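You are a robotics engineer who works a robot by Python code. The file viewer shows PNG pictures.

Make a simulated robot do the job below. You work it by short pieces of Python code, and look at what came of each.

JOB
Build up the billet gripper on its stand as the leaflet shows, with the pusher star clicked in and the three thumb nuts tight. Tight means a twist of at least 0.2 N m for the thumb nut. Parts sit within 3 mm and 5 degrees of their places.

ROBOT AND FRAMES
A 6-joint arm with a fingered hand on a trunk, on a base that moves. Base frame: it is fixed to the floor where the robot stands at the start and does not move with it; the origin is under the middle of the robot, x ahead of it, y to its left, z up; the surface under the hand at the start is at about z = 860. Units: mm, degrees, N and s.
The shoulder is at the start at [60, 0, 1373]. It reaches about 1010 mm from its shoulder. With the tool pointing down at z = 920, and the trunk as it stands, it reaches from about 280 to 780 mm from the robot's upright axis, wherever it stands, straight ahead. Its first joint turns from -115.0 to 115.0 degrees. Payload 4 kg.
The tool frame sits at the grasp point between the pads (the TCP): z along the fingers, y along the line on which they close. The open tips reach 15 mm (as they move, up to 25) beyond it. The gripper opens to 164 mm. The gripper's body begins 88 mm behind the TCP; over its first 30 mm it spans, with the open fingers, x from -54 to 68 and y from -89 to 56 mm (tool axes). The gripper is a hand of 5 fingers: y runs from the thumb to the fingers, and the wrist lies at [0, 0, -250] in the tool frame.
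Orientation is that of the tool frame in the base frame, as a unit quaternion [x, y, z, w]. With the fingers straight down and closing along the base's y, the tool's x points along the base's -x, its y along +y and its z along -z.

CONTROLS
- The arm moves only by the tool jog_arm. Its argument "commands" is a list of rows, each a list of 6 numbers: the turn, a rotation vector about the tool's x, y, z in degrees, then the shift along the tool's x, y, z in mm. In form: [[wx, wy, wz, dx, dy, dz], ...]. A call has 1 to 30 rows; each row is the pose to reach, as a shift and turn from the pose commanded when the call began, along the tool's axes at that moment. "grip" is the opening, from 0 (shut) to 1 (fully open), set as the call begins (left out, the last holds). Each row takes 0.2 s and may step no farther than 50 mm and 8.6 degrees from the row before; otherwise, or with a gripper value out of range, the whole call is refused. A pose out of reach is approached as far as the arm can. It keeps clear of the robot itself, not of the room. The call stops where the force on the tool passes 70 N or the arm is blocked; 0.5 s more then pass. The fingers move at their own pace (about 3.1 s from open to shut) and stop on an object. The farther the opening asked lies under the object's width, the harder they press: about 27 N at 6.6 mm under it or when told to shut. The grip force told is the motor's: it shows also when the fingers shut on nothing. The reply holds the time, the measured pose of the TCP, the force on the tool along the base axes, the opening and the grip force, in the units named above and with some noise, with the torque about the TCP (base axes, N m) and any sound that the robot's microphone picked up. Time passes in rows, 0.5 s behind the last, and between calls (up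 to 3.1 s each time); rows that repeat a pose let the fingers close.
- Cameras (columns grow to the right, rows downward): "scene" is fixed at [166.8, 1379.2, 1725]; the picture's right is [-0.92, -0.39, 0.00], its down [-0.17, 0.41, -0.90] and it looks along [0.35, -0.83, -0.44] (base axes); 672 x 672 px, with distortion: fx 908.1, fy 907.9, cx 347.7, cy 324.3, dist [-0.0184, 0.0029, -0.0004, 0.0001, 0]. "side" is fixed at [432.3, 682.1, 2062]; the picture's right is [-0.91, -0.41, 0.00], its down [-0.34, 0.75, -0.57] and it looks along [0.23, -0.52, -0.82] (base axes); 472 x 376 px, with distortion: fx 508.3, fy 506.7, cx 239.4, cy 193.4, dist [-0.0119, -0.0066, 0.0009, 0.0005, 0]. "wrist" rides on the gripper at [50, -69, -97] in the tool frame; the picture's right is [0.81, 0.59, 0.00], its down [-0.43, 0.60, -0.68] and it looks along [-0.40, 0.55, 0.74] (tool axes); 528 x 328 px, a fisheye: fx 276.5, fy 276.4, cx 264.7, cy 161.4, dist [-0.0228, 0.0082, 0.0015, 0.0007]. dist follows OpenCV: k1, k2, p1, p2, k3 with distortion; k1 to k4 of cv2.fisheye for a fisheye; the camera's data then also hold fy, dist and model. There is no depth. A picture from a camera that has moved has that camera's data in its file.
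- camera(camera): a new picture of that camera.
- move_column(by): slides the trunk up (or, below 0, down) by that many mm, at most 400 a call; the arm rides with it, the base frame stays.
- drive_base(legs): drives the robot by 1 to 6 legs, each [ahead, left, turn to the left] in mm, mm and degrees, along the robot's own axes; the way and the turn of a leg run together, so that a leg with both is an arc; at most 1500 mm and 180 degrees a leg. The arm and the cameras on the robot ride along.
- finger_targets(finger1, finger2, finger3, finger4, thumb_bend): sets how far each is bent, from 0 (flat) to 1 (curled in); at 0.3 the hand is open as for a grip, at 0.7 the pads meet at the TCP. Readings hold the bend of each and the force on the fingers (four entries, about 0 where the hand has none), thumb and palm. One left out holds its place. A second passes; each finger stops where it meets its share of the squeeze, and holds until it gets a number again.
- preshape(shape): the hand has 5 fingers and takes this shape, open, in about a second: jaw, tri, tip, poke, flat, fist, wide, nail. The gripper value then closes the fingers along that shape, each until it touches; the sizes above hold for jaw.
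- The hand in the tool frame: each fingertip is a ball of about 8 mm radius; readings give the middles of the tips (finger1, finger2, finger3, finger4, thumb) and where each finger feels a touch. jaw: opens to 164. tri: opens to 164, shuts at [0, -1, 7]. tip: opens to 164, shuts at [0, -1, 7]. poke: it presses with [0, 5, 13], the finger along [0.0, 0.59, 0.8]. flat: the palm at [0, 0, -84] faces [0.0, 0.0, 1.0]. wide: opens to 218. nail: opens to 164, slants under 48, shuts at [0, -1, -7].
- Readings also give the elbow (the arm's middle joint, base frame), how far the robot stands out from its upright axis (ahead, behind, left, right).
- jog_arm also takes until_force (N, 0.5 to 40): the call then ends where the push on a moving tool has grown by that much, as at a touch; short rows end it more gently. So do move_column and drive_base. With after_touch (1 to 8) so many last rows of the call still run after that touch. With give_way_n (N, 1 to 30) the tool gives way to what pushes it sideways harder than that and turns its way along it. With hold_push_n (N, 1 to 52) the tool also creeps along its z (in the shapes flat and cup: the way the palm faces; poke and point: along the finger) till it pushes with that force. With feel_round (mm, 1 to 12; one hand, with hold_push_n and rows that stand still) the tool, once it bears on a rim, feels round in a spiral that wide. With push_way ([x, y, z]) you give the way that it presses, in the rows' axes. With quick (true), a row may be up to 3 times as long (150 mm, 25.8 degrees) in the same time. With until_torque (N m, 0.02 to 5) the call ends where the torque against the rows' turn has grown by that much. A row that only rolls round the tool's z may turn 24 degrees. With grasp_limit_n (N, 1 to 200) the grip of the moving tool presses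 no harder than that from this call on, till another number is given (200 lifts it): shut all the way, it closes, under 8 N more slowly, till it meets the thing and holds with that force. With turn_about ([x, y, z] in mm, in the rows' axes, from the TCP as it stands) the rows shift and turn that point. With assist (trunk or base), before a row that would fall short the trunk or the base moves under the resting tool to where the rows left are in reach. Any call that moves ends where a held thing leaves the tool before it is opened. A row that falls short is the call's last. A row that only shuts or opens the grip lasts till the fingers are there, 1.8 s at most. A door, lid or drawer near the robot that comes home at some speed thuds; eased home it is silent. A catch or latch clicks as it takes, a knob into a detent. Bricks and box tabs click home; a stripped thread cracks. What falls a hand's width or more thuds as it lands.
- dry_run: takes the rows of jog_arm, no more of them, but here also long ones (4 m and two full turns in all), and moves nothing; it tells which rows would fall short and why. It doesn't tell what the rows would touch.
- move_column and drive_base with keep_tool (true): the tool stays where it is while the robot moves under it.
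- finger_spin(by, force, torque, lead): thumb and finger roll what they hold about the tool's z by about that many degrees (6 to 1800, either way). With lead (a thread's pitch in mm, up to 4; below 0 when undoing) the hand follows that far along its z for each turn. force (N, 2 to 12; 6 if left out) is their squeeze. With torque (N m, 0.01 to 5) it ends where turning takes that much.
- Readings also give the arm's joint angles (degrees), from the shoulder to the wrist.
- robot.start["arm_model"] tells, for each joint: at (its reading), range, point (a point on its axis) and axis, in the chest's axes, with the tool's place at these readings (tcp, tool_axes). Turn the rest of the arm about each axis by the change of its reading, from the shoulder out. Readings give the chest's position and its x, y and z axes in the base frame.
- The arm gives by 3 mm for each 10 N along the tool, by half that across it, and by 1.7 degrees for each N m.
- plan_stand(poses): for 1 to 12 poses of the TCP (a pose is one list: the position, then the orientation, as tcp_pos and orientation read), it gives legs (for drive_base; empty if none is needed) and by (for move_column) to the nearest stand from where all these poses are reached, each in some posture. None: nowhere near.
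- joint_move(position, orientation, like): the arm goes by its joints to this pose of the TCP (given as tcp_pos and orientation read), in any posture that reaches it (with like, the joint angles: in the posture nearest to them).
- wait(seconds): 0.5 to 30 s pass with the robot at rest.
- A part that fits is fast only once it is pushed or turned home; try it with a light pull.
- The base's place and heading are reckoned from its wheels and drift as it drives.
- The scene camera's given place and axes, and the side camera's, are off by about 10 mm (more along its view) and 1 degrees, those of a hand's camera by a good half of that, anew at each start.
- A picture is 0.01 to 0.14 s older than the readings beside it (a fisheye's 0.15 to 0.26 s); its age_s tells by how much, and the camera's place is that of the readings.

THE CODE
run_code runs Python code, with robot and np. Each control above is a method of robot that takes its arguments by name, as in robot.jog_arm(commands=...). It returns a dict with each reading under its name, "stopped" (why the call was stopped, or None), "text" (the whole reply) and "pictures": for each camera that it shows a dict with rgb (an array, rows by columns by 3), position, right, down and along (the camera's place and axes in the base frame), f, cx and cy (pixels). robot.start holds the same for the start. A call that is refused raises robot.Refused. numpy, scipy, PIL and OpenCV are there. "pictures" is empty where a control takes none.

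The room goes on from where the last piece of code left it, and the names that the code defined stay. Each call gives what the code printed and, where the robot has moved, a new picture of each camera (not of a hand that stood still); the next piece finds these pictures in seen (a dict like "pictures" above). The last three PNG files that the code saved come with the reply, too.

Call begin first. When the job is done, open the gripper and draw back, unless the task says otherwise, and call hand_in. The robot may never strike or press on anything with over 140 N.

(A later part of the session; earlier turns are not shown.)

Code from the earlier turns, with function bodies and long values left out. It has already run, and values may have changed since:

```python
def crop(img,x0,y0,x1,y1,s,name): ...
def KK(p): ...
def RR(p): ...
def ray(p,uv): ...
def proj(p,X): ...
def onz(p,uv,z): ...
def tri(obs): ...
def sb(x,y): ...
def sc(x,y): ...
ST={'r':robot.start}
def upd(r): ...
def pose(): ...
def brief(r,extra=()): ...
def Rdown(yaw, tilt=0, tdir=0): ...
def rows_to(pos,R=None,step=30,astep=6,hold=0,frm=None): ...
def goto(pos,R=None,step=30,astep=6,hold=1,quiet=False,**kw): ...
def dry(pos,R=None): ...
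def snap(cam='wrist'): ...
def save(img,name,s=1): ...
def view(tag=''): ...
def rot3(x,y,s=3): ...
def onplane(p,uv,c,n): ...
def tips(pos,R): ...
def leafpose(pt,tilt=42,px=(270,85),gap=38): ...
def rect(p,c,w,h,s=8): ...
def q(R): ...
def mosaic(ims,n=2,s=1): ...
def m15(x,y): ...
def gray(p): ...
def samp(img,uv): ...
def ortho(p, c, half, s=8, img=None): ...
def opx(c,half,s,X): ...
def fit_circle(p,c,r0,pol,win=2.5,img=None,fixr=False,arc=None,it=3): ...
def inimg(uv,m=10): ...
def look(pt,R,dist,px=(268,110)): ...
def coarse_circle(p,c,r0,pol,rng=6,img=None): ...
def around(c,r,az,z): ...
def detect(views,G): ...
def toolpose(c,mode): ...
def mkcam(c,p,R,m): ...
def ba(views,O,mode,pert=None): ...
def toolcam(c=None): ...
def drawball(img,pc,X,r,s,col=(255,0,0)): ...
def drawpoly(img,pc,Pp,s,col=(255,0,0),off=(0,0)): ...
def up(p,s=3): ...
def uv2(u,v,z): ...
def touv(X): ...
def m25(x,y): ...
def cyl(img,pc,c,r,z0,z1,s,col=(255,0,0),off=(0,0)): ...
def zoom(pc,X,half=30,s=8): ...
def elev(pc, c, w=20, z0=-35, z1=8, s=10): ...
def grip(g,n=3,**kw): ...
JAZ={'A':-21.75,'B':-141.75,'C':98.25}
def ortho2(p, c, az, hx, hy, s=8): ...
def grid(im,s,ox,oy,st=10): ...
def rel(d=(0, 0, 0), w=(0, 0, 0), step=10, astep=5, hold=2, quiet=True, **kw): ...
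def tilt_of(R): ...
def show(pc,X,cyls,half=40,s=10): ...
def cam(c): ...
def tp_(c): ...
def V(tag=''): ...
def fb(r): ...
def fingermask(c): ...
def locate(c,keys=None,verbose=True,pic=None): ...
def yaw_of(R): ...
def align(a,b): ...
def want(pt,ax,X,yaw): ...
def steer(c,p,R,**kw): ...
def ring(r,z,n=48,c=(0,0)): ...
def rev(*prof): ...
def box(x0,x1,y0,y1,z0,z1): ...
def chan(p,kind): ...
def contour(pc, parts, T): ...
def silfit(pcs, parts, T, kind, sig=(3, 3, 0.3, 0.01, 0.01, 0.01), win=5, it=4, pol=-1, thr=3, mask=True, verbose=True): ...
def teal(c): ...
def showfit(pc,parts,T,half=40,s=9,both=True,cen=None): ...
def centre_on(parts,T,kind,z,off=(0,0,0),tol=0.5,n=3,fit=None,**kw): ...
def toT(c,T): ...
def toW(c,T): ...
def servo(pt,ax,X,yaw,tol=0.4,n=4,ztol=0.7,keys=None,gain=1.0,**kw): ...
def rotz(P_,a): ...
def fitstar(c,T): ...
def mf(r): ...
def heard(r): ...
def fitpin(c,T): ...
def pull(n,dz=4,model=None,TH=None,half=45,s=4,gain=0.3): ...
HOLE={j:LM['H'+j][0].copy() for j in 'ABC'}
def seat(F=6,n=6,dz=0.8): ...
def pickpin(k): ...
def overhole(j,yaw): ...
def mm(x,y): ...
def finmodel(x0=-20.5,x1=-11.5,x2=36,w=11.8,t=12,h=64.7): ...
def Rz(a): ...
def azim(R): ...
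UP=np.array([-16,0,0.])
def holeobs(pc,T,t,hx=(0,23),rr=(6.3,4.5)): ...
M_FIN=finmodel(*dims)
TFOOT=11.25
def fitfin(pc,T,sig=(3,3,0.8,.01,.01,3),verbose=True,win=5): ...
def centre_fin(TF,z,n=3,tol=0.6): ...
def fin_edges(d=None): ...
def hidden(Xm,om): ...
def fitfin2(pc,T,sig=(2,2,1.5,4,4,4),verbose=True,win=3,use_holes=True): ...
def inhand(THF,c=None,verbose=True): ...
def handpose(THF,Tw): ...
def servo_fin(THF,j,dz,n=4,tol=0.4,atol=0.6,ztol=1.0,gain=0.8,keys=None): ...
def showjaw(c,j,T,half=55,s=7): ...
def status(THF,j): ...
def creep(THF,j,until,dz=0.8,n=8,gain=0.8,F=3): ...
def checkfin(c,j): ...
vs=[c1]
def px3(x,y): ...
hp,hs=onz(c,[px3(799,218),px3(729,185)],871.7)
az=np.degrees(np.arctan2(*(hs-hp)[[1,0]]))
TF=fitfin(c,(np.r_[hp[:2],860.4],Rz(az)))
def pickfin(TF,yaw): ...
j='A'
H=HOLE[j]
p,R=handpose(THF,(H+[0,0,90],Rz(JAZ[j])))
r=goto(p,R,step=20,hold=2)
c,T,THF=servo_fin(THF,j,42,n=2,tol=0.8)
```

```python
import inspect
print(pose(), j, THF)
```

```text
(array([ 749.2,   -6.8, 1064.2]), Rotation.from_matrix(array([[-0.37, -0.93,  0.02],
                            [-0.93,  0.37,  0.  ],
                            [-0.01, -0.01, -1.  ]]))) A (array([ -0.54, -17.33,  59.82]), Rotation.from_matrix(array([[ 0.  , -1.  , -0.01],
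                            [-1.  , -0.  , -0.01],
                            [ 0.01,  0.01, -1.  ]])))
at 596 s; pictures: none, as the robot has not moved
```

```python
c,T,THF=servo_fin(THF,'A',30)
c,T,THF,ep=creep(THF,'A',23)
save(showjaw(c,'A',T),'a.png')
```

```text
loc ['SA', 'SB', 'SC', 'P0'] corr [ 0.44  0.   -0.25 -0.07  0.06 -0.03] res 0.21 P [ 749.73   -7.1  1064.58] tilt [-0.18  0.91] yaw -291.97
  pin [ 0.13 -0.63 11.31] stud [ 0.07 -0.77 11.36] rot [0.13 0.08 0.37] | hand [ -0.59 -17.34  59.89] [0.6 0.7] F [-0.02 -0.03 -0.91]
  pin [ 0.65  1.09 -0.01] stud [0.64 1.06 0.14] rot [0.12 0.34 0.1 ] | hand [ -0.59 -17.32  60.12] [0.7 0.5] F [ 0.15  0.35 -0.66]
  pin [0.8  0.28 0.29] stud [0.79 0.27 0.66] rot [-0.05  1.01  0.03] | hand [ -0.81 -17.9   59.71] [ 0.2 -0.2] F [-0.06 -0.18 -0.82]
  pin [ 1.48 -0.94  0.62] stud [ 1.5  -0.87  1.05] rot [ 0.59  0.9  -0.17] | hand [ -0.85 -18.45  59.45] [ 0.1 -0.8] F [ 0.04 -0.01 -0.48]
  pin [-1.23 -0.76 -0.24] stud [-1.22 -0.76 -0.31] rot [ 0.32 -0.32 -0.02] | hand [ -0.24 -18.26  59.52] [ 1.  -0.6] F [ 0.21  0.   -0.64]
  pin [-1.27 -0.77 29.91] stud [-1.26 -0.75 29.76] rot [ 0.15 -0.45 -0.04] | hand [ -0.22 -18.22  59.36] [ 0.9 -0.4] F [ 0.21  0.   -0.64] []
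  pin [-0.61  0.44 30.17] stud [-0.62  0.42 30.17] rot [ 0.43 -0.17  0.06] | hand [ -0.3  -18.23  59.74] [ 1.1 -0.8] F [-0.21 -0.25 -0.52] []
  pin [-0.6 -0.3 30.1] stud [-0.61 -0.31 29.98] rot [ 0.28 -0.42  0.03] | hand [ -0.23 -18.21  59.47] [ 1.  -0.5] F [-0.3  -0.24 -0.49] []
  pin [-0.73  0.38 28.51] stud [-0.71  0.42 28.35] rot [ 0.27 -0.53 -0.11] | hand [ -0.2  -18.19  59.43] [ 1.  -0.5] F [ 0.25 -0.18 -0.94] []
  pin [-0.28 -0.15 29.67] stud [-0.26 -0.11 29.61] rot [ 0.4  -0.3  -0.11] | hand [ -0.25 -18.21  59.64] [ 1.1 -0.7] F [-0.16 -0.31 -0.84] []
  pin [ 0.05 -0.1  28.24] stud [ 0.08 -0.04 28.1 ] rot [-0.22 -0.31 -0.17] | hand [ -0.71 -17.81  59.88] [ 0.5 -0.4] F [-0.39 -0.1  -0.76] []
  pin [ 0.01  0.25 28.47] stud [ 0.02  0.26 28.32] rot [-0.28 -0.3  -0.04] | hand [ -0.72 -17.81  59.81] [ 0.5 -0.4] F [-0.36 -0.03 -0.71] []
  pin [ 0.5  -0.17 27.56] stud [ 0.54 -0.08 27.44] rot [-0.07 -0.31 -0.24] | hand [ -0.7  -17.8   59.83] [ 0.5 -0.4] F [ 0.49 -0.14 -0.52] []
  pin [ 0.44  0.19 26.25] stud [ 0.44  0.21 26.09] rot [-0.28 -0.32 -0.05] | hand [ -0.72 -17.78  59.79] [ 0.4 -0.3] F [ 0.18 -0.25 -0.38] []
at 606 s; pictures: scene, wrist, side, a.png
```

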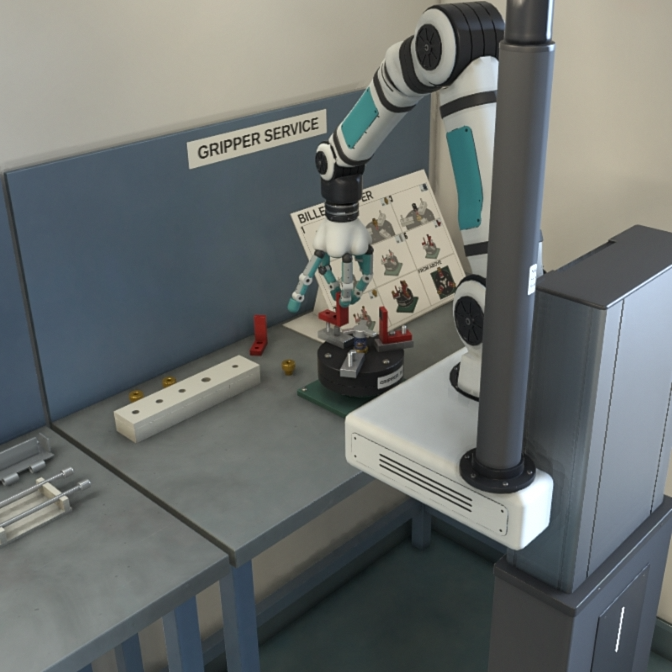

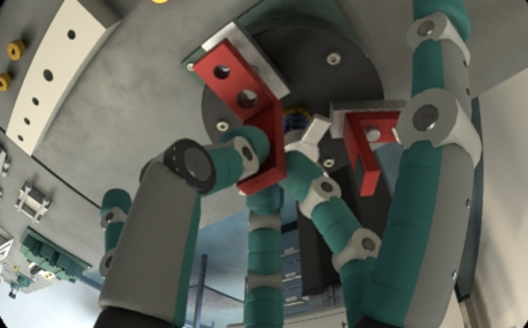

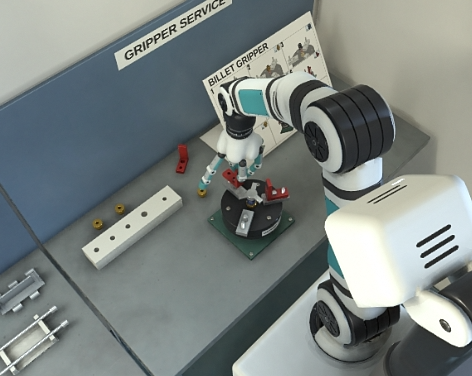

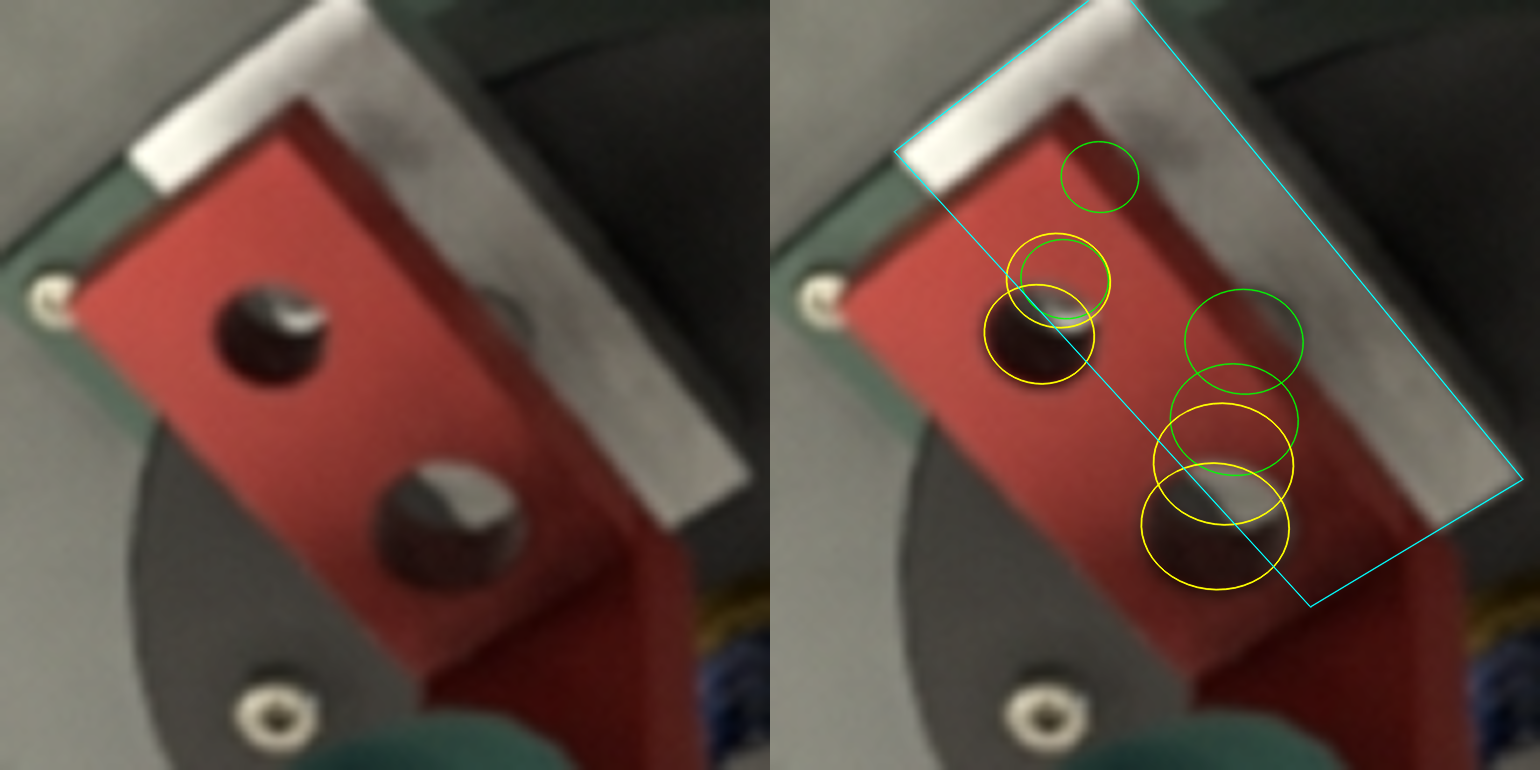

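```python
c,T,THF,ep=creep(THF,'A',22)
if mf(ST['r'])[2]<2: c,T,THF,ep=creep(THF,'A',15.5,dz=1.5,n=6)
save(showjaw(c,'A',T),'a.png')
```

```text
pin [ 0.43  0.27 26.19] stud [ 0.43  0.28 26.03] rot [-0.27 -0.32 -0.03] | hand [ -0.72 -17.77  59.76] [ 0.4 -0.3] F [ 0.18 -0.25 -0.38] []
  pin [ 0.52 -0.21 24.8 ] stud [ 0.52 -0.21 24.53] rot [-0.45 -0.52 -0.  ] | hand [ -0.66 -17.79  59.62] [ 0.4 -0.2] F [ 0.24  0.24 -0.72] []
  pin [-0.07  0.04 24.44] stud [-0.06  0.08 24.13] rot [-0.29 -0.73 -0.11] | hand [ -0.67 -17.78  59.68] [ 0.4 -0.2] F [-0.34 -0.24 -0.78] []
  pin [-0.46 -0.21 24.24] stud [-0.45 -0.18 24.01] rot [-0.32 -0.48 -0.08] | hand [ -0.66 -17.76  59.71] [ 0.5 -0.3] F [ 0.25 -0.27 -0.53] []
  pin [ 0.48  0.11 23.02] stud [ 0.49  0.12 22.84] rot [-0.21 -0.39 -0.02] | hand [ -0.73 -17.79  59.8 ] [ 0.5 -0.4] F [ 0.08 -0.02 -0.59] []
  pin [-0.26  0.04 22.51] stud [-0.25  0.09 22.28] rot [-0.23 -0.54 -0.12] | hand [ -0.61 -17.79  59.57] [ 0.5 -0.2] F [ 0.24 -0.35 -0.51] []
  pin [-0.41  0.69 20.69] stud [-0.4   0.71 20.55] rot [-0.15 -0.29 -0.05] | hand [ -0.73 -17.78  59.88] [ 0.5 -0.4] F [ 0.01 -0.01 -0.8 ] []
  pin [-0.25  0.74 21.01] stud [-0.23  0.8  20.79] rot [-0.15 -0.52 -0.15] | hand [ -0.69 -17.78  59.74] [ 0.5 -0.3] F [ 0.01 -0.01 -0.8 ] []
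  pin [ 0.02 -0.   21.42] stud [ 0.03  0.03 21.14] rot [-0.38 -0.6  -0.09] | hand [ -0.64 -17.74  59.5 ] [ 0.4 -0. ] F [ 0.28  0.   -0.89] []
  pin [ 0.31 -0.26 20.1 ] stud [ 0.32 -0.23 19.77] rot [-0.35 -0.74 -0.08] | hand [ -0.67 -17.76  59.6 ] [ 0.4 -0.2] F [ 0.4  -0.36 -0.99] []
  pin [-0.72 -0.31 17.41] stud [-0.75 -0.38 17.26] rot [ 0.12 -0.45  0.19] | hand [ -0.16 -18.09  59.53] [ 0.9 -0.5] F [ 0.24  0.05 -0.77] []
  pin [ 0.05 -0.67 18.97] stud [ 0.05 -0.67 18.68] rot [-0.2  -0.71 -0.02] | hand [ -0.37 -18.01  59.34] [ 0.5 -0.2] F [ 0.41  0.77 -0.92] []
  pin [-0.3  -0.34 17.17] stud [-0.31 -0.37 16.9 ] rot [ 0.14 -0.78  0.09] | hand [  0.02 -18.05  59.27] [ 0.9 -0.2] F [ 0.33  0.04 -0.8 ] []
  pin [-0.48  0.18 15.68] stud [-0.5   0.13 15.52] rot [ 0.22 -0.53  0.13] | hand [ -0.05 -18.07  59.6 ] [ 1.  -0.4] F [-0.14 -0.53 -0.77] []
at 617 s; pictures: scene, wrist, side, a.png
```

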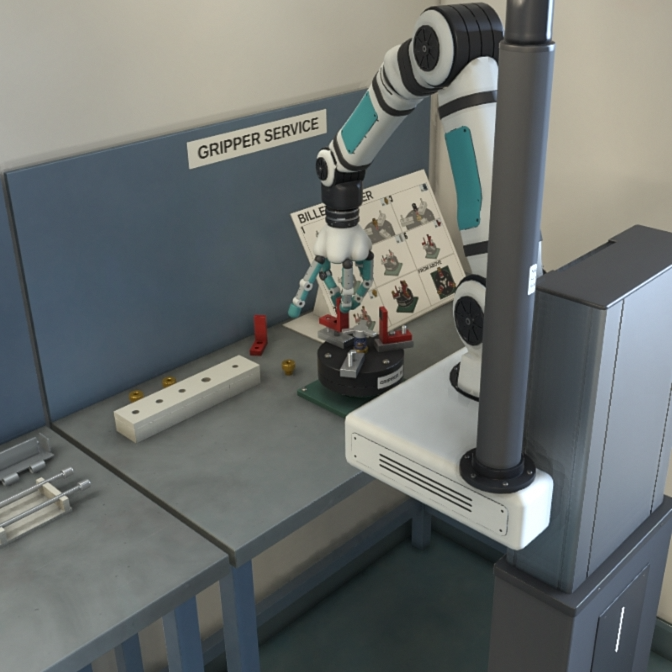

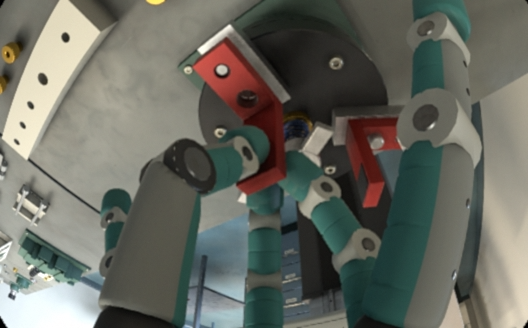

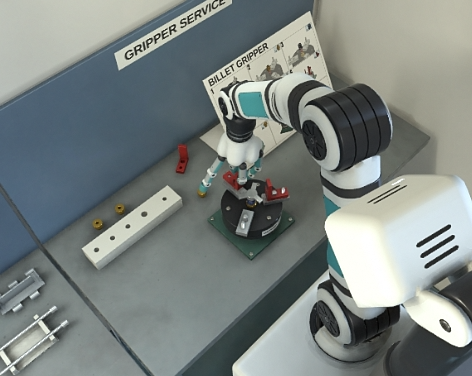

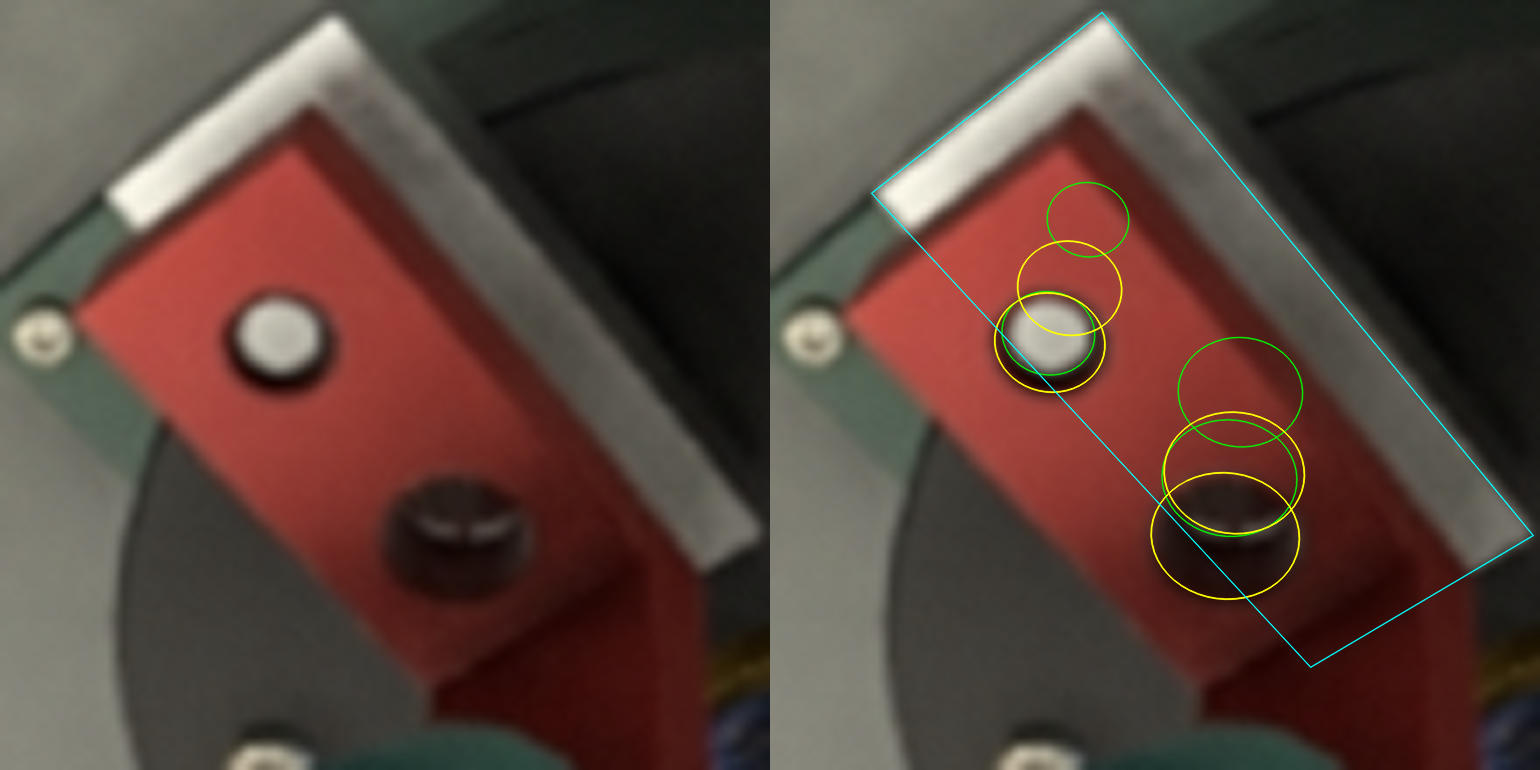

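```python
r=rel([0,0,-ep[2]-2],step=1,until_force=4); brief(r)
r=seat(F=7,n=8); brief(r)
c=locate(V()); print(c['P'])
T=checkfin(c,'A')
save(showjaw(c,'A',T),'a.png')
```

```text
t=621.0 pos=[750.5, -7.6, 1023.5] q=[-0.561, 0.828, 0.009, 0.001] F=[-0.2, -0.8, -0.3] T=[-0.02, -0.01, 0.02] w=7.6 ff=14.3 stop=stopped in row 19: the force on the tool changed by as much as was asked; the commanded pose now lies on the row's line, as far along as the tool got touch: [-, [5.6, 3.3, 6.7], [-5.4, 3.9, 6.5], -, [0.2, -6.4, 5.9]] | joints allow a turn about the tool's z of: [10.0, -330.0] | stopped in row 19: the force on the tool changed by as much as was asked; the commanded pose now lies on the row's line, as far along as the tool got
t=621.0 pos=[750.5, -7.6, 1023.5] q=[-0.561, 0.828, 0.009, 0.001] F=[-0.2, -0.8, -0.3] T=[-0.02, -0.01, 0.02] w=7.6 ff=14.3 stop=stopped in row 19: the force on the tool changed by as much as was asked; the commanded pose now lies on the row's line, as far along as the tool got touch: [-, [5.6, 3.3, 6.7], [-5.4, 3.9, 6.5], -, [0.2, -6.4, 5.9]] | joints allow a turn about the tool's z of: [10.0, -330.0] | stopped in row 19: the force on the tool changed by as much as was asked; the commanded pose now lies on the row's line, as far along as the tool got
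  down [750.5, -7.8, 1023.4] [-1.12  0.65  2.39] [] 7.5
  down [750.5, -7.6, 1023.2] [-0.49 -0.11  4.09] [] 7.6
  down [750.5, -7.6, 1023.0] [-0.1  -0.49  6.36] [] 7.6
  down [750.4, -6.7, 1022.9] [-0.47 -0.51  8.45] [] 7.8
t=625.2 pos=[750.5, -6.8, 1023.3] q=[-0.56, 0.829, 0.008, 0.0] F=[0.4, 0.3, 2.7] T=[-0.02, 0.03, -0.02] w=7.8 ff=14.2 stop=None mean force: [-0.84, 0.18, 3.67] | touch: [-, [6.7, 4.3, 6.1], [-5.7, 4.3, 6.7], -, [0.2, -7.2, 6.0]] | joints allow a turn about the tool's z of: [10.0, -330.0]
loc ['SB', 'P0'] corr [ 0.5  -0.3  -0.48 -0.02 -0.01  0.01] res 0.03 P [ 750.85   -6.11 1022.88] tilt [-0.74 -0.47] yaw -291.91
[ 750.85   -6.11 1022.88]
A off [0.42 0.29 0.06] rot [-0.03  0.23 -0.18]
at 625 s; pictures: scene, wrist, side, a.png
```

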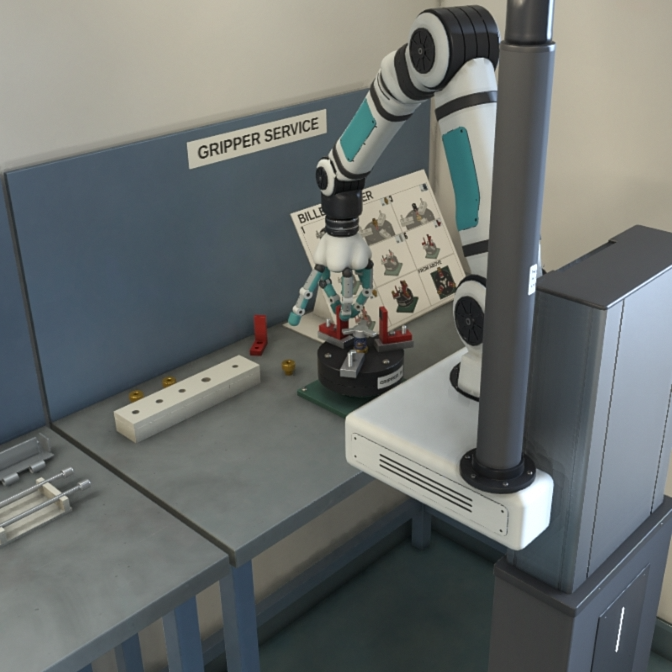

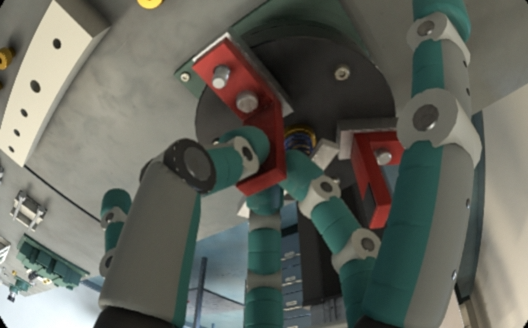

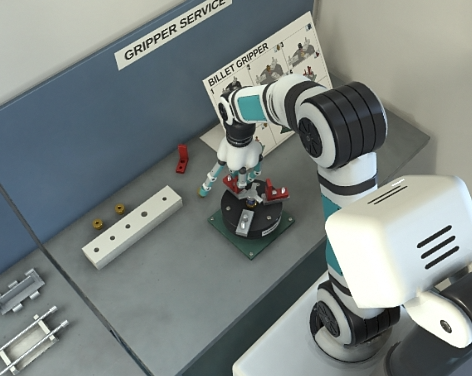

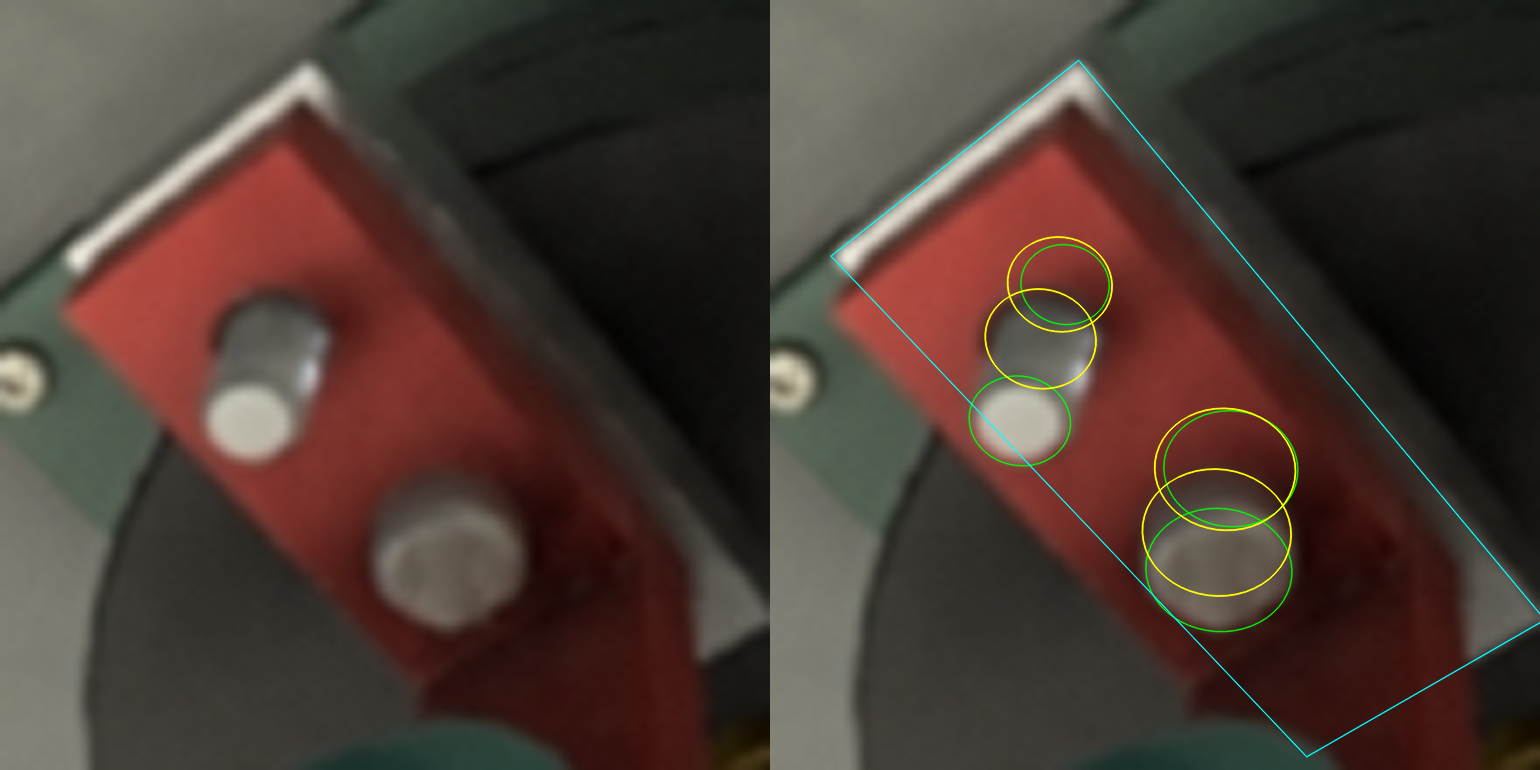

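```python
r=grip(0.14,n=5); fb(r)
r=rel([0,0,40],step=5,until_force=4); brief(r)
r=grip(0.4); 
r=rel([0,0,60]); brief(r)
c=locate(V()); T=checkfin(c,'A'); T=checkfin(c,'B')
print(r['joints'] if 'joints' in r else list(r.keys()))
print(UP,TFOOT); print(M_FIN)
```

```text
w 22.9 ff [0.0, 0.0, 0.1, 0.0, 0.0, 0.1] tips [[12.2, 15.8, 6.2], [-12.4, 16.2, 7.0], [0.0, -20.2, 7.2]] ['mean force: [-0.18, -0.03, 0.73]'] None
t=629.4 pos=[750.0, -7.3, 1061.8] q=[-0.56, 0.829, 0.009, 0.001] F=[-0.5, 0.6, 0.4] T=[-0.02, 0.04, 0.01] w=22.9 ff=0.0 stop=None mean force: [-0.13, 0.29, 0.22] | joints allow a turn about the tool's z of: [10.0, -330.0]
t=632.7 pos=[751.4, -7.4, 1121.8] q=[-0.56, 0.829, 0.009, 0.001] F=[-0.5, -0.6, -0.4] T=[0.0, 0.02, 0.01] w=63.4 ff=0.0 stop=None mean force: [-0.11, 0.6, 0.44] | joints allow a turn about the tool's z of: [10.0, -330.0]
loc ['SA', 'SB', 'SC', 'P0', 'P1'] corr [-0.05  0.58  0.5  -0.11  0.06  0.03] res 0.71 P [ 750.67   -6.13 1121.95] tilt [-0.75 -0.55] yaw -291.86
A off [ 0.75 -0.16  1.13] rot [ 0.21  0.46 -0.21]
B off [ 2.1  -0.26  2.98] rot [ 0.7   0.18 -1.13]
['stopped', 'text', 'clock', 'tcp_pos', 'orientation', 'force', 'mean force', 'ft_torque', 'grip_width', 'finger_force', 'shape', 'bend', 'finger forces', 'fingertips', 'joint angles', 'elbow', "joints allow a turn about the tool's z of", 'trunk travel left (down, up)', 'robot x, y, heading', 'stands out', 'chest position', 'chest axes', 'pictures']
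[-16.   0.   0.] 11.25
[array([[-19.89, -11.56,   0.  ],
       [-19.89, -11.56,  11.23],
       [-19.89,  11.56,   0.  ],
       [-19.89,  11.56,  11.23],
       [ 35.41, -11.56,   0.  ],
       [ 35.41, -11.56,  11.23],
       [ 35.41,  11.56,   0.  ],
       [ 35.41,  11.56,  11.23]]), array([[-19.89, -11.56,   0.  ],
       [-19.89, -11.56,  65.21],
       [-19.89,  11.56,   0.  ],
       [-19.89,  11.56,  65.21],
       [-12.15, -11.56,   0.  ],
       [-12.15, -11.56,  65.21],
       [-12.15,  11.56,   0.  ],
       [-12.15,  11.56,  65.21]])]
at 633 s; pictures: scene, wrist, side
```

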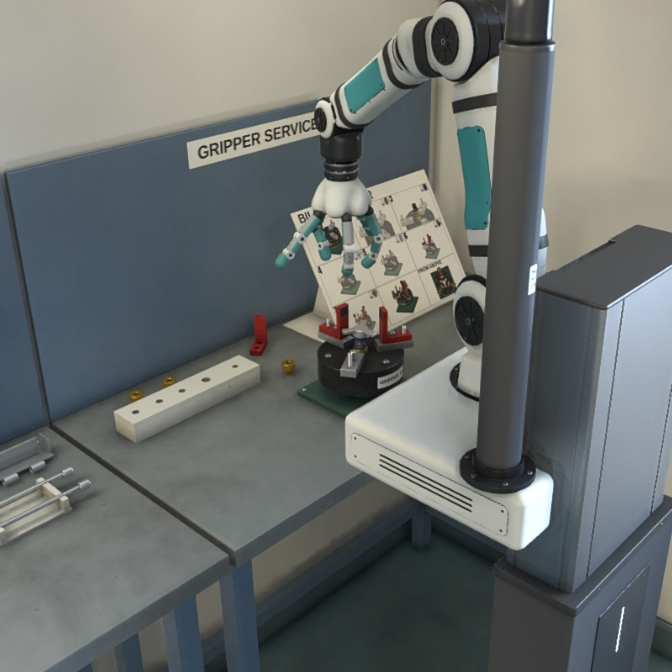

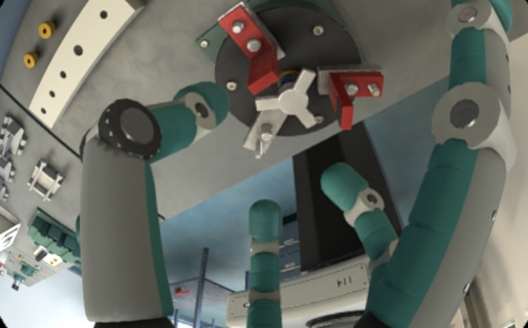

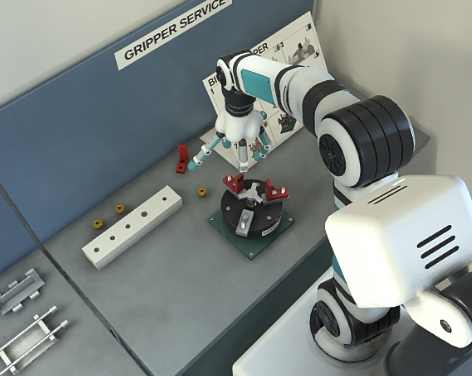

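```python
r=goto(uv2(740,320,1110),Rdown(-165),quiet=True)
r=goto(uv2(820,320,1030),Rdown(-165),grip=0.5,hold=2); 
c1=V()
r=goto(uv2(830,330,1010),Rdown(-111.75),hold=2)
c2=V()
save(up(c1,3),'a.png'); save(up(c2,3),'b.png'); print(ST['r']['fingertips'],ST['r']['bend'],ST['r']['joint angles'])
```

```text
t=639.4 pos=[878.8, -6.1, 1028.8] q=[0.991, 0.132, 0.0, 0.0] F=[-0.4, 0.3, 0.0] T=[0.01, -0.02, 0.0] w=79.9 ff=0.0 stop=None mean force: [0.44, -0.18, -0.23] | joints allow a turn about the tool's z of: [120.0, -210.0]
t=641.7 pos=[894.0, -0.2, 1012.3] q=[0.828, 0.561, -0.002, -0.002] F=[-1.0, 0.6, -0.2] T=[0.03, -0.01, -0.03] w=79.9 ff=0.0 stop=None mean force: [-0.18, 0.26, 0.11] | joints allow a turn about the tool's z of: [180.0, -160.0]
[[113.1, -35.5, -11.7], [29.1, 38.4, 6.7], [-28.5, 39.5, 6.1], [-113.0, -36.8, -10.3], [0.1, -49.3, 6.8]] [0.0, 0.5, 0.5, 0.0, 0.51] [8.4, 33.4, 0.0, 93.6, -0.1, 53.1, -7.4]
at 642 s; pictures: scene, wrist, side, a.png, b.png
```

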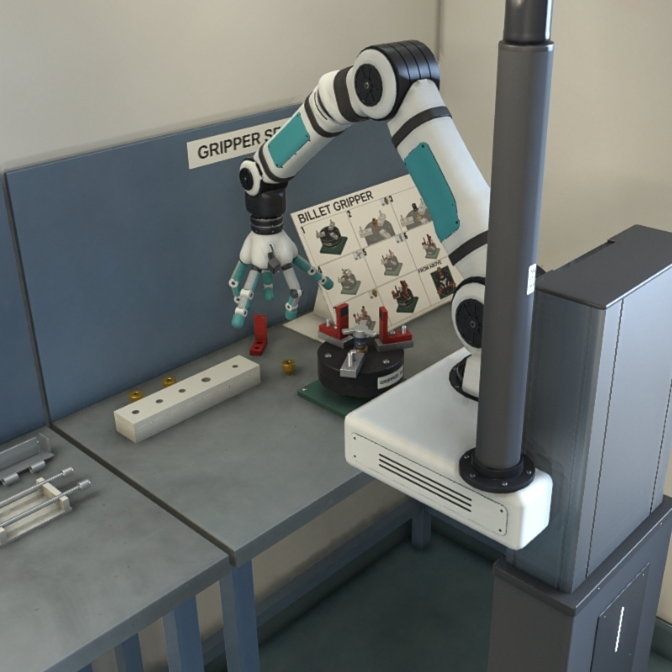

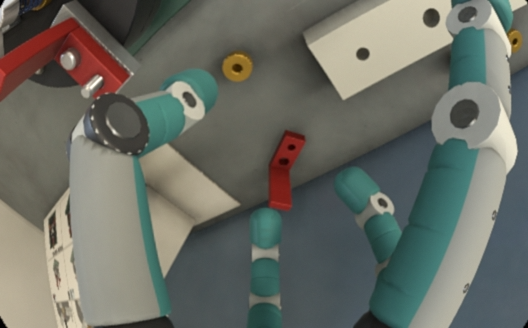

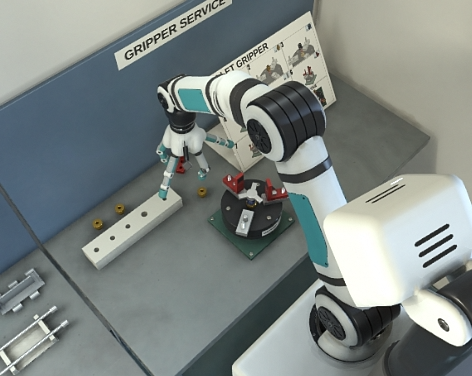

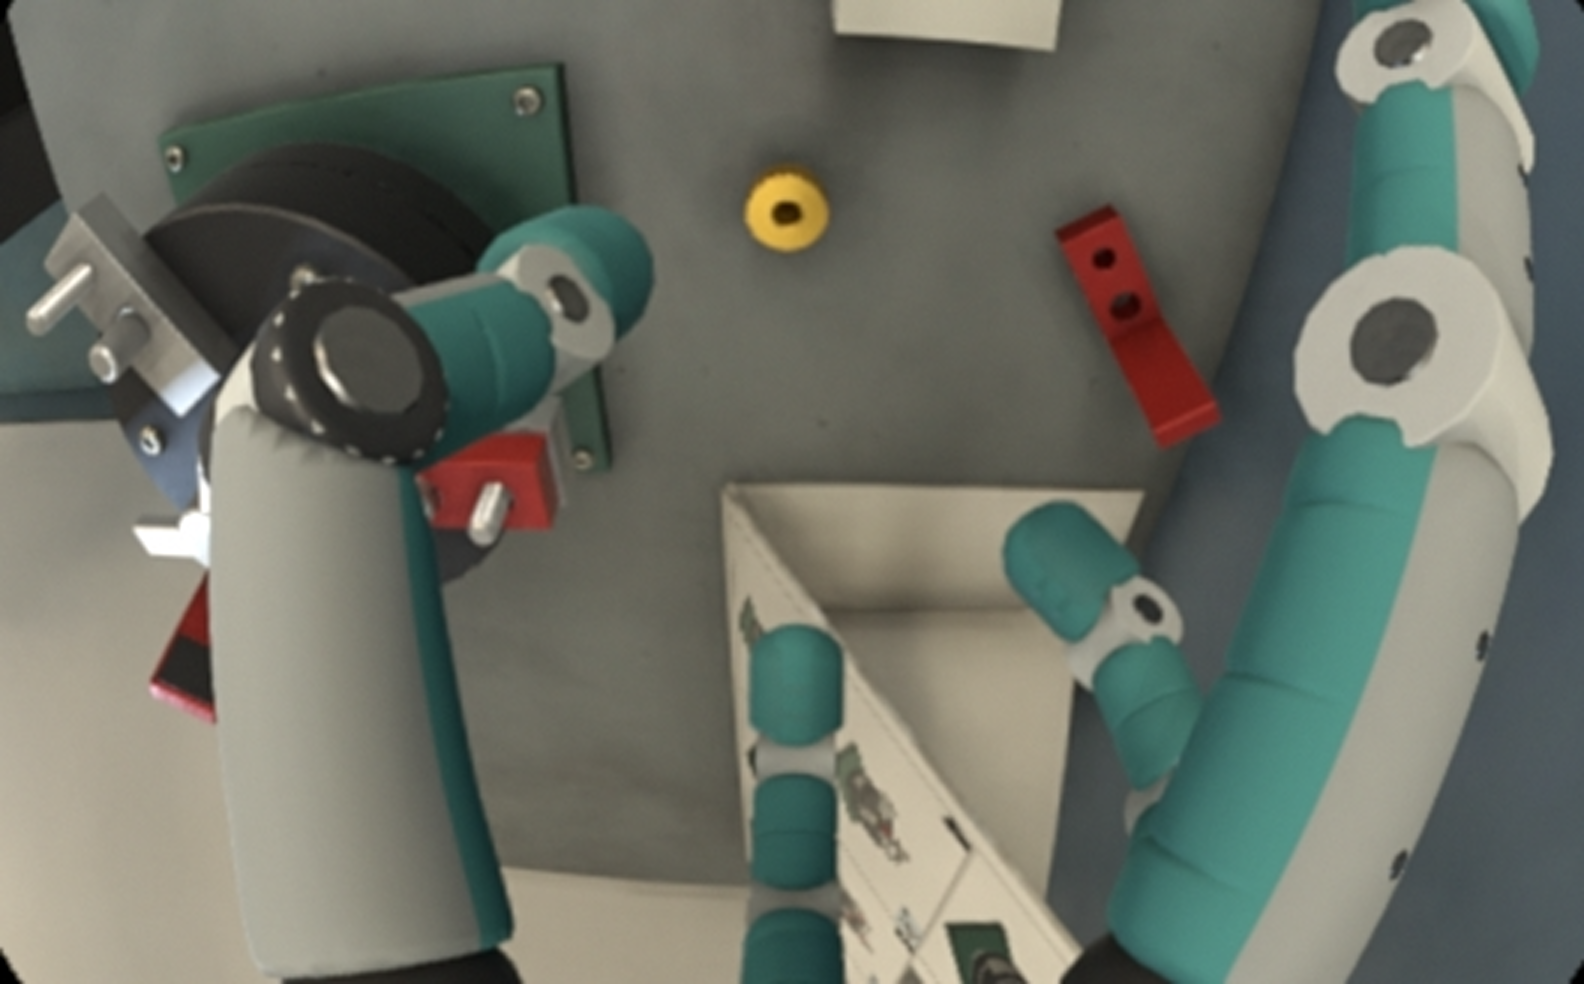

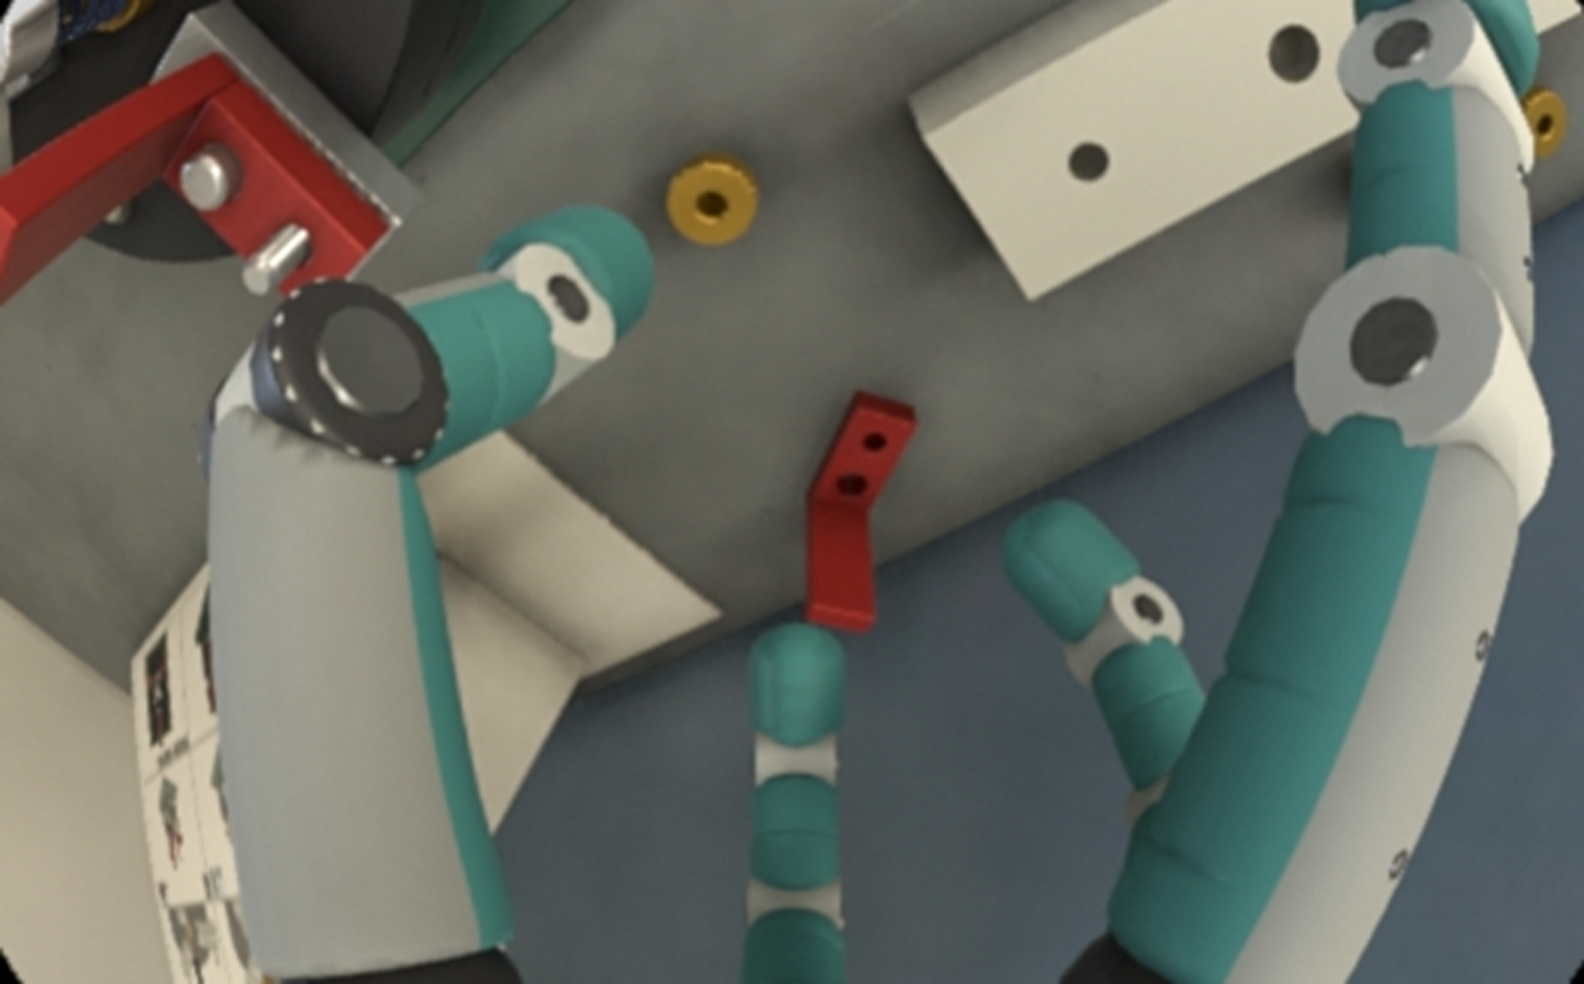

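```python
zt=860.4+TFOOT
hp=onz(c1,np.array([1126,303])/3-1/3,zt); hs=onz(c1,np.array([1103,258])/3-1/3,zt); print(hp,hs,np.linalg.norm(hp-hs))
az=np.degrees(np.arctan2(*(hs-hp)[[1,0]])); print(az)
TF=(np.r_[hp[:2],860.4],Rz(az))
TF=silfit([c1,c2],M_FIN,TF,'red',sig=(4,4,0.5,.01,.01,5)); print(TF[0],azim(TF[1]),touv(TF[0]),touv(TF[0]+TF[1].apply(UP)))
TF3=TF
for pc,pts in ((c1,[(1325,10),(1260,240),(1190,440),(1150,540),(1143,490),(725,487),(1057,50),(835,33)]),(c2,[(1580,205),(1290,355),(1000,520),(880,565),(600,690),(722,612),(1030,298),(910,100)])):
    for u in pts: print(u,touv(onz(pc,np.array(u)/3-1/3,860.4)).round(1), touv(onz(pc,np.array(u)/3-1/3,900)).round(1))
```

```text
[974.5  -90.97 871.65] [968.65 -69.73 871.65] 22.026000305215963
105.40330013976242
fit [-0.64  0.38  1.74 -0.    0.   -2.02] n 216 med 0.02 mad 0.38
[973.86 -90.59 862.14] 103.38046853627337 [938.1  276.73 862.14] [947.31 263.65 862.14]
(1325, 10) [997.2 398.8 860.4] [970.2 401.5 900. ]
(1260, 240) [994.9 304.4 860.4] [968.2 321.3 900. ]
(1190, 440) [994.8 203.9 860.4] [968.1 235.9 900. ]
(1150, 540) [995.5 139.5 860.4] [968.8 181.1 900. ]
(1143, 490) [980.5 173.1 860.4] [956.  209.7 900. ]
(725, 487) [788.7 170.4 860.4] [793.  207.4 900. ]
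(1057, 50) [900.  364.4 860.4] [887.6 372.3 900. ]
(835, 33) [828.5 363.9 860.4] [826.8 371.9 900. ]
(1580, 205) [997.8 621.4 860.4] [958.6 584.1 900. ]
(1290, 355) [992.4 454.8 860.4] [954.  444.2 900. ]
(1000, 520) [1002.7  312.3  860.4] [962.6 324.6 900. ]
(880, 565) [996.5 255.  860.4] [957.4 276.5 900. ]
(600, 690) [997.8  72.8 860.4] [958.5 123.6 900. ]
(722, 612) [981.7 175.6 860.4] [945.  209.9 900. ]
(1030, 298) [911.1 371.1 860.4] [885.7 374.  900. ]
(910, 100) [827.9 373.5 860.4] [815.9 376.  900. ]
at 642 s; pictures: none, as the robot has not moved
```

```python
tc=toolcam(c2)
def onx(tc,u,x0):
    o=tc['position']; d=ray(tc,np.array(u,float)); d=np.array(d).ravel()[-3:]
    return o+d*(x0-o[0])/d[0]
for u in [(370/3,360/3),(570/3,298/3),(190,158),(248,152)]: print(u,onx(tc,u,10).round(1))
r=upd(robot.finger_targets(finger1=0.55,finger2=0.6,finger3=0.6,finger4=0.55,thumb_bend=0.6)); print(r['text'])
r=upd(robot.wait(seconds=1.5)); print(r['fingertips'],r['bend'],r['grip_width'])
```

```text
(123.33333333333333, 120.0) [ 10.  -70.4 -44.5]
(190.0, 99.33333333333333) [ 10.  -55.7 -15.5]
(190, 158) [ 10.  -48.5 -38.5]
(248, 152) [ 10.  -24.1 -13.1]
clock: 643.0
tcp_pos: [893.8, -0.2, 1012.4]
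orientation: [0.829, 0.559, -0.003, -0.002]
force: [0.1, 0.2, -0.2]
mean force: [0.27, -0.18, -0.02]
ft_torque: [0.05, 0.02, 0.02]
grip_width: 73.6
finger_force: 0.1
shape: fingers
bend: [0.28, 0.58, 0.58, 0.26, 0.6]
finger forces: [0.0, 0.0, 0.0, 0.1, 0.0, 0.0]
fingertips: [[89.3, -28.8, 4.4], [18.2, 25.8, 7.1], [-19.2, 26.0, 7.2], [-89.4, -29.8, 6.1], [0.1, -28.8, 6.7]]
joint angles: [8.4, 33.4, 0.0, 93.6, -0.1, 53.1, -7.3]
elbow: [592.9, 168.0, 1474.9]
trunk travel left (down, up): [-731.0, 259.0]
robot x, y, heading: [341.0, 301.6, -21.1]
stands out: [692.0, 337.0, 308.0, 319.0]
chest position: [338.1, 301.2, 1202.1]
chest axes: [[0.934, -0.3573, -0.0018], [0.3573, 0.934, -0.0005], [0.0018, -0.0001, 1.0]]
[[49.1, -16.3, 11.4], [16.6, 23.5, 7.8], [-17.2, 23.9, 5.4], [-66.5, -21.7, 14.3], [0.1, -28.8, 6.7]] [0.47, 0.6, 0.6, 0.38, 0.6] 36.6
at 644 s; pictures: scene, wrist, side
```

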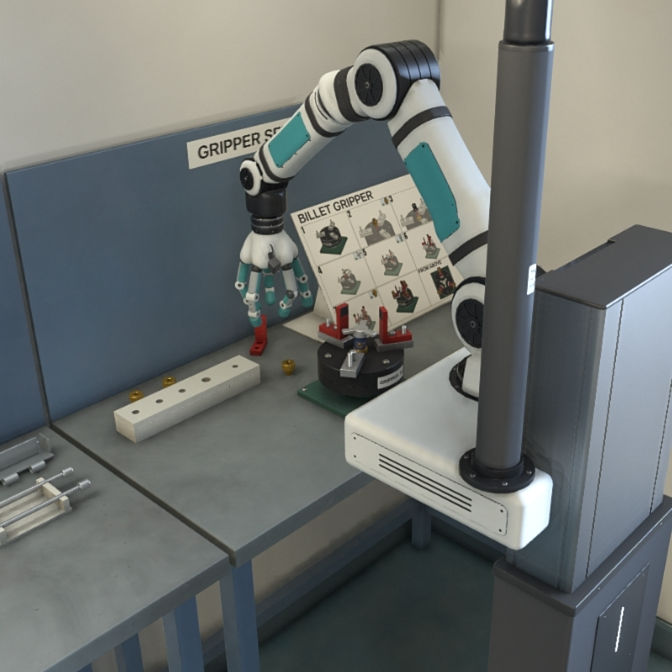

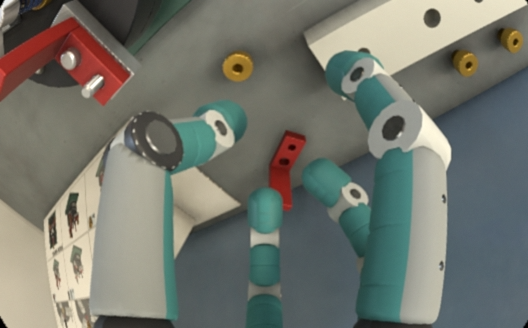

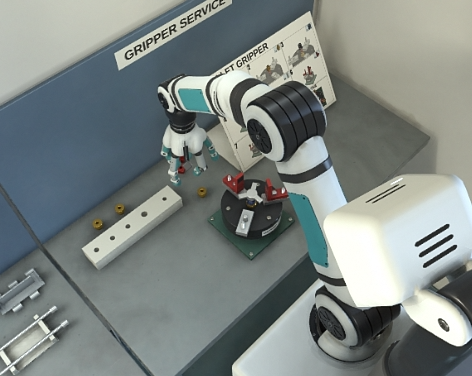

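```python
r=upd(robot.wait(seconds=2)); print(r['fingertips'],r['bend'],r['grip_width'],r['finger forces'])
r=upd(robot.finger_targets(finger1=0.5,finger2=0.62,finger3=0.62,finger4=0.5,thumb_bend=0.62))
r=upd(robot.wait(seconds=3)); print(r['fingertips'],r['bend'],r['grip_width'],r['finger forces'])
az3=azim(TF3[1]); yaw3=az3-270
Rp=Rdown(yaw3,35,180+yaw3); print(Rp.as_matrix().round(2))
G3=TF3[0]+TF3[1].apply(UP); G3[2]=860.4+65.2-11
Pp=G3-Rp.apply([0,-1,6.5]); print(Pp,touv(Pp))
dry(Pp+[0,0,50],Rp); dry(Pp,Rp); dry(uv2(740,510,Pp[2]),Rp)
```

```text
[[37.1, -11.9, 6.9], [16.6, 23.5, 7.8], [-17.2, 23.9, 5.4], [-66.5, -21.7, 14.3], [0.1, -28.8, 6.7]] [0.55, 0.6, 0.6, 0.38, 0.6] 25.5 [0.0, 0.0, 0.0, 0.1, 0.0, 0.0]
[[47.0, -15.3, 7.5], [13.5, 19.9, 7.3], [-14.1, 20.1, 7.5], [-46.9, -15.1, 6.8], [0.3, -24.6, 7.2]] [0.5, 0.62, 0.62, 0.5, 0.62] 32.6 [0.0, 0.0, 0.0, 0.1, 0.1, 0.0]
[[ 0.8   0.23  0.56]
 [ 0.19 -0.97  0.13]
 [ 0.57 -0.   -0.82]]
[ 974.17 -107.99  919.92] [944.84 260.68 919.92]
every row is in reach
fingertips at the last pose, as now bent (base frame): [[1012.0, -83.0, 992.0], [995.0, -124.0, 973.0], [972.0, -129.0, 956.0], [938.0, -101.0, 937.0], [973.0, -83.0, 965.0]]
every row is in reach
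fingertips at the last pose, as now bent (base frame): [[1013.0, -83.0, 942.0], [995.0, -124.0, 923.0], [973.0, -129.0, 906.0], [938.0, -101.0, 887.0], [973.0, -82.0, 915.0]]
every row is in reach
fingertips at the last pose, as now bent (base frame): [[913.0, 224.0, 941.0], [896.0, 184.0, 922.0], [873.0, 178.0, 906.0], [839.0, 206.0, 887.0], [874.0, 225.0, 914.0]]
at 651 s; pictures: scene, wrist, side
```

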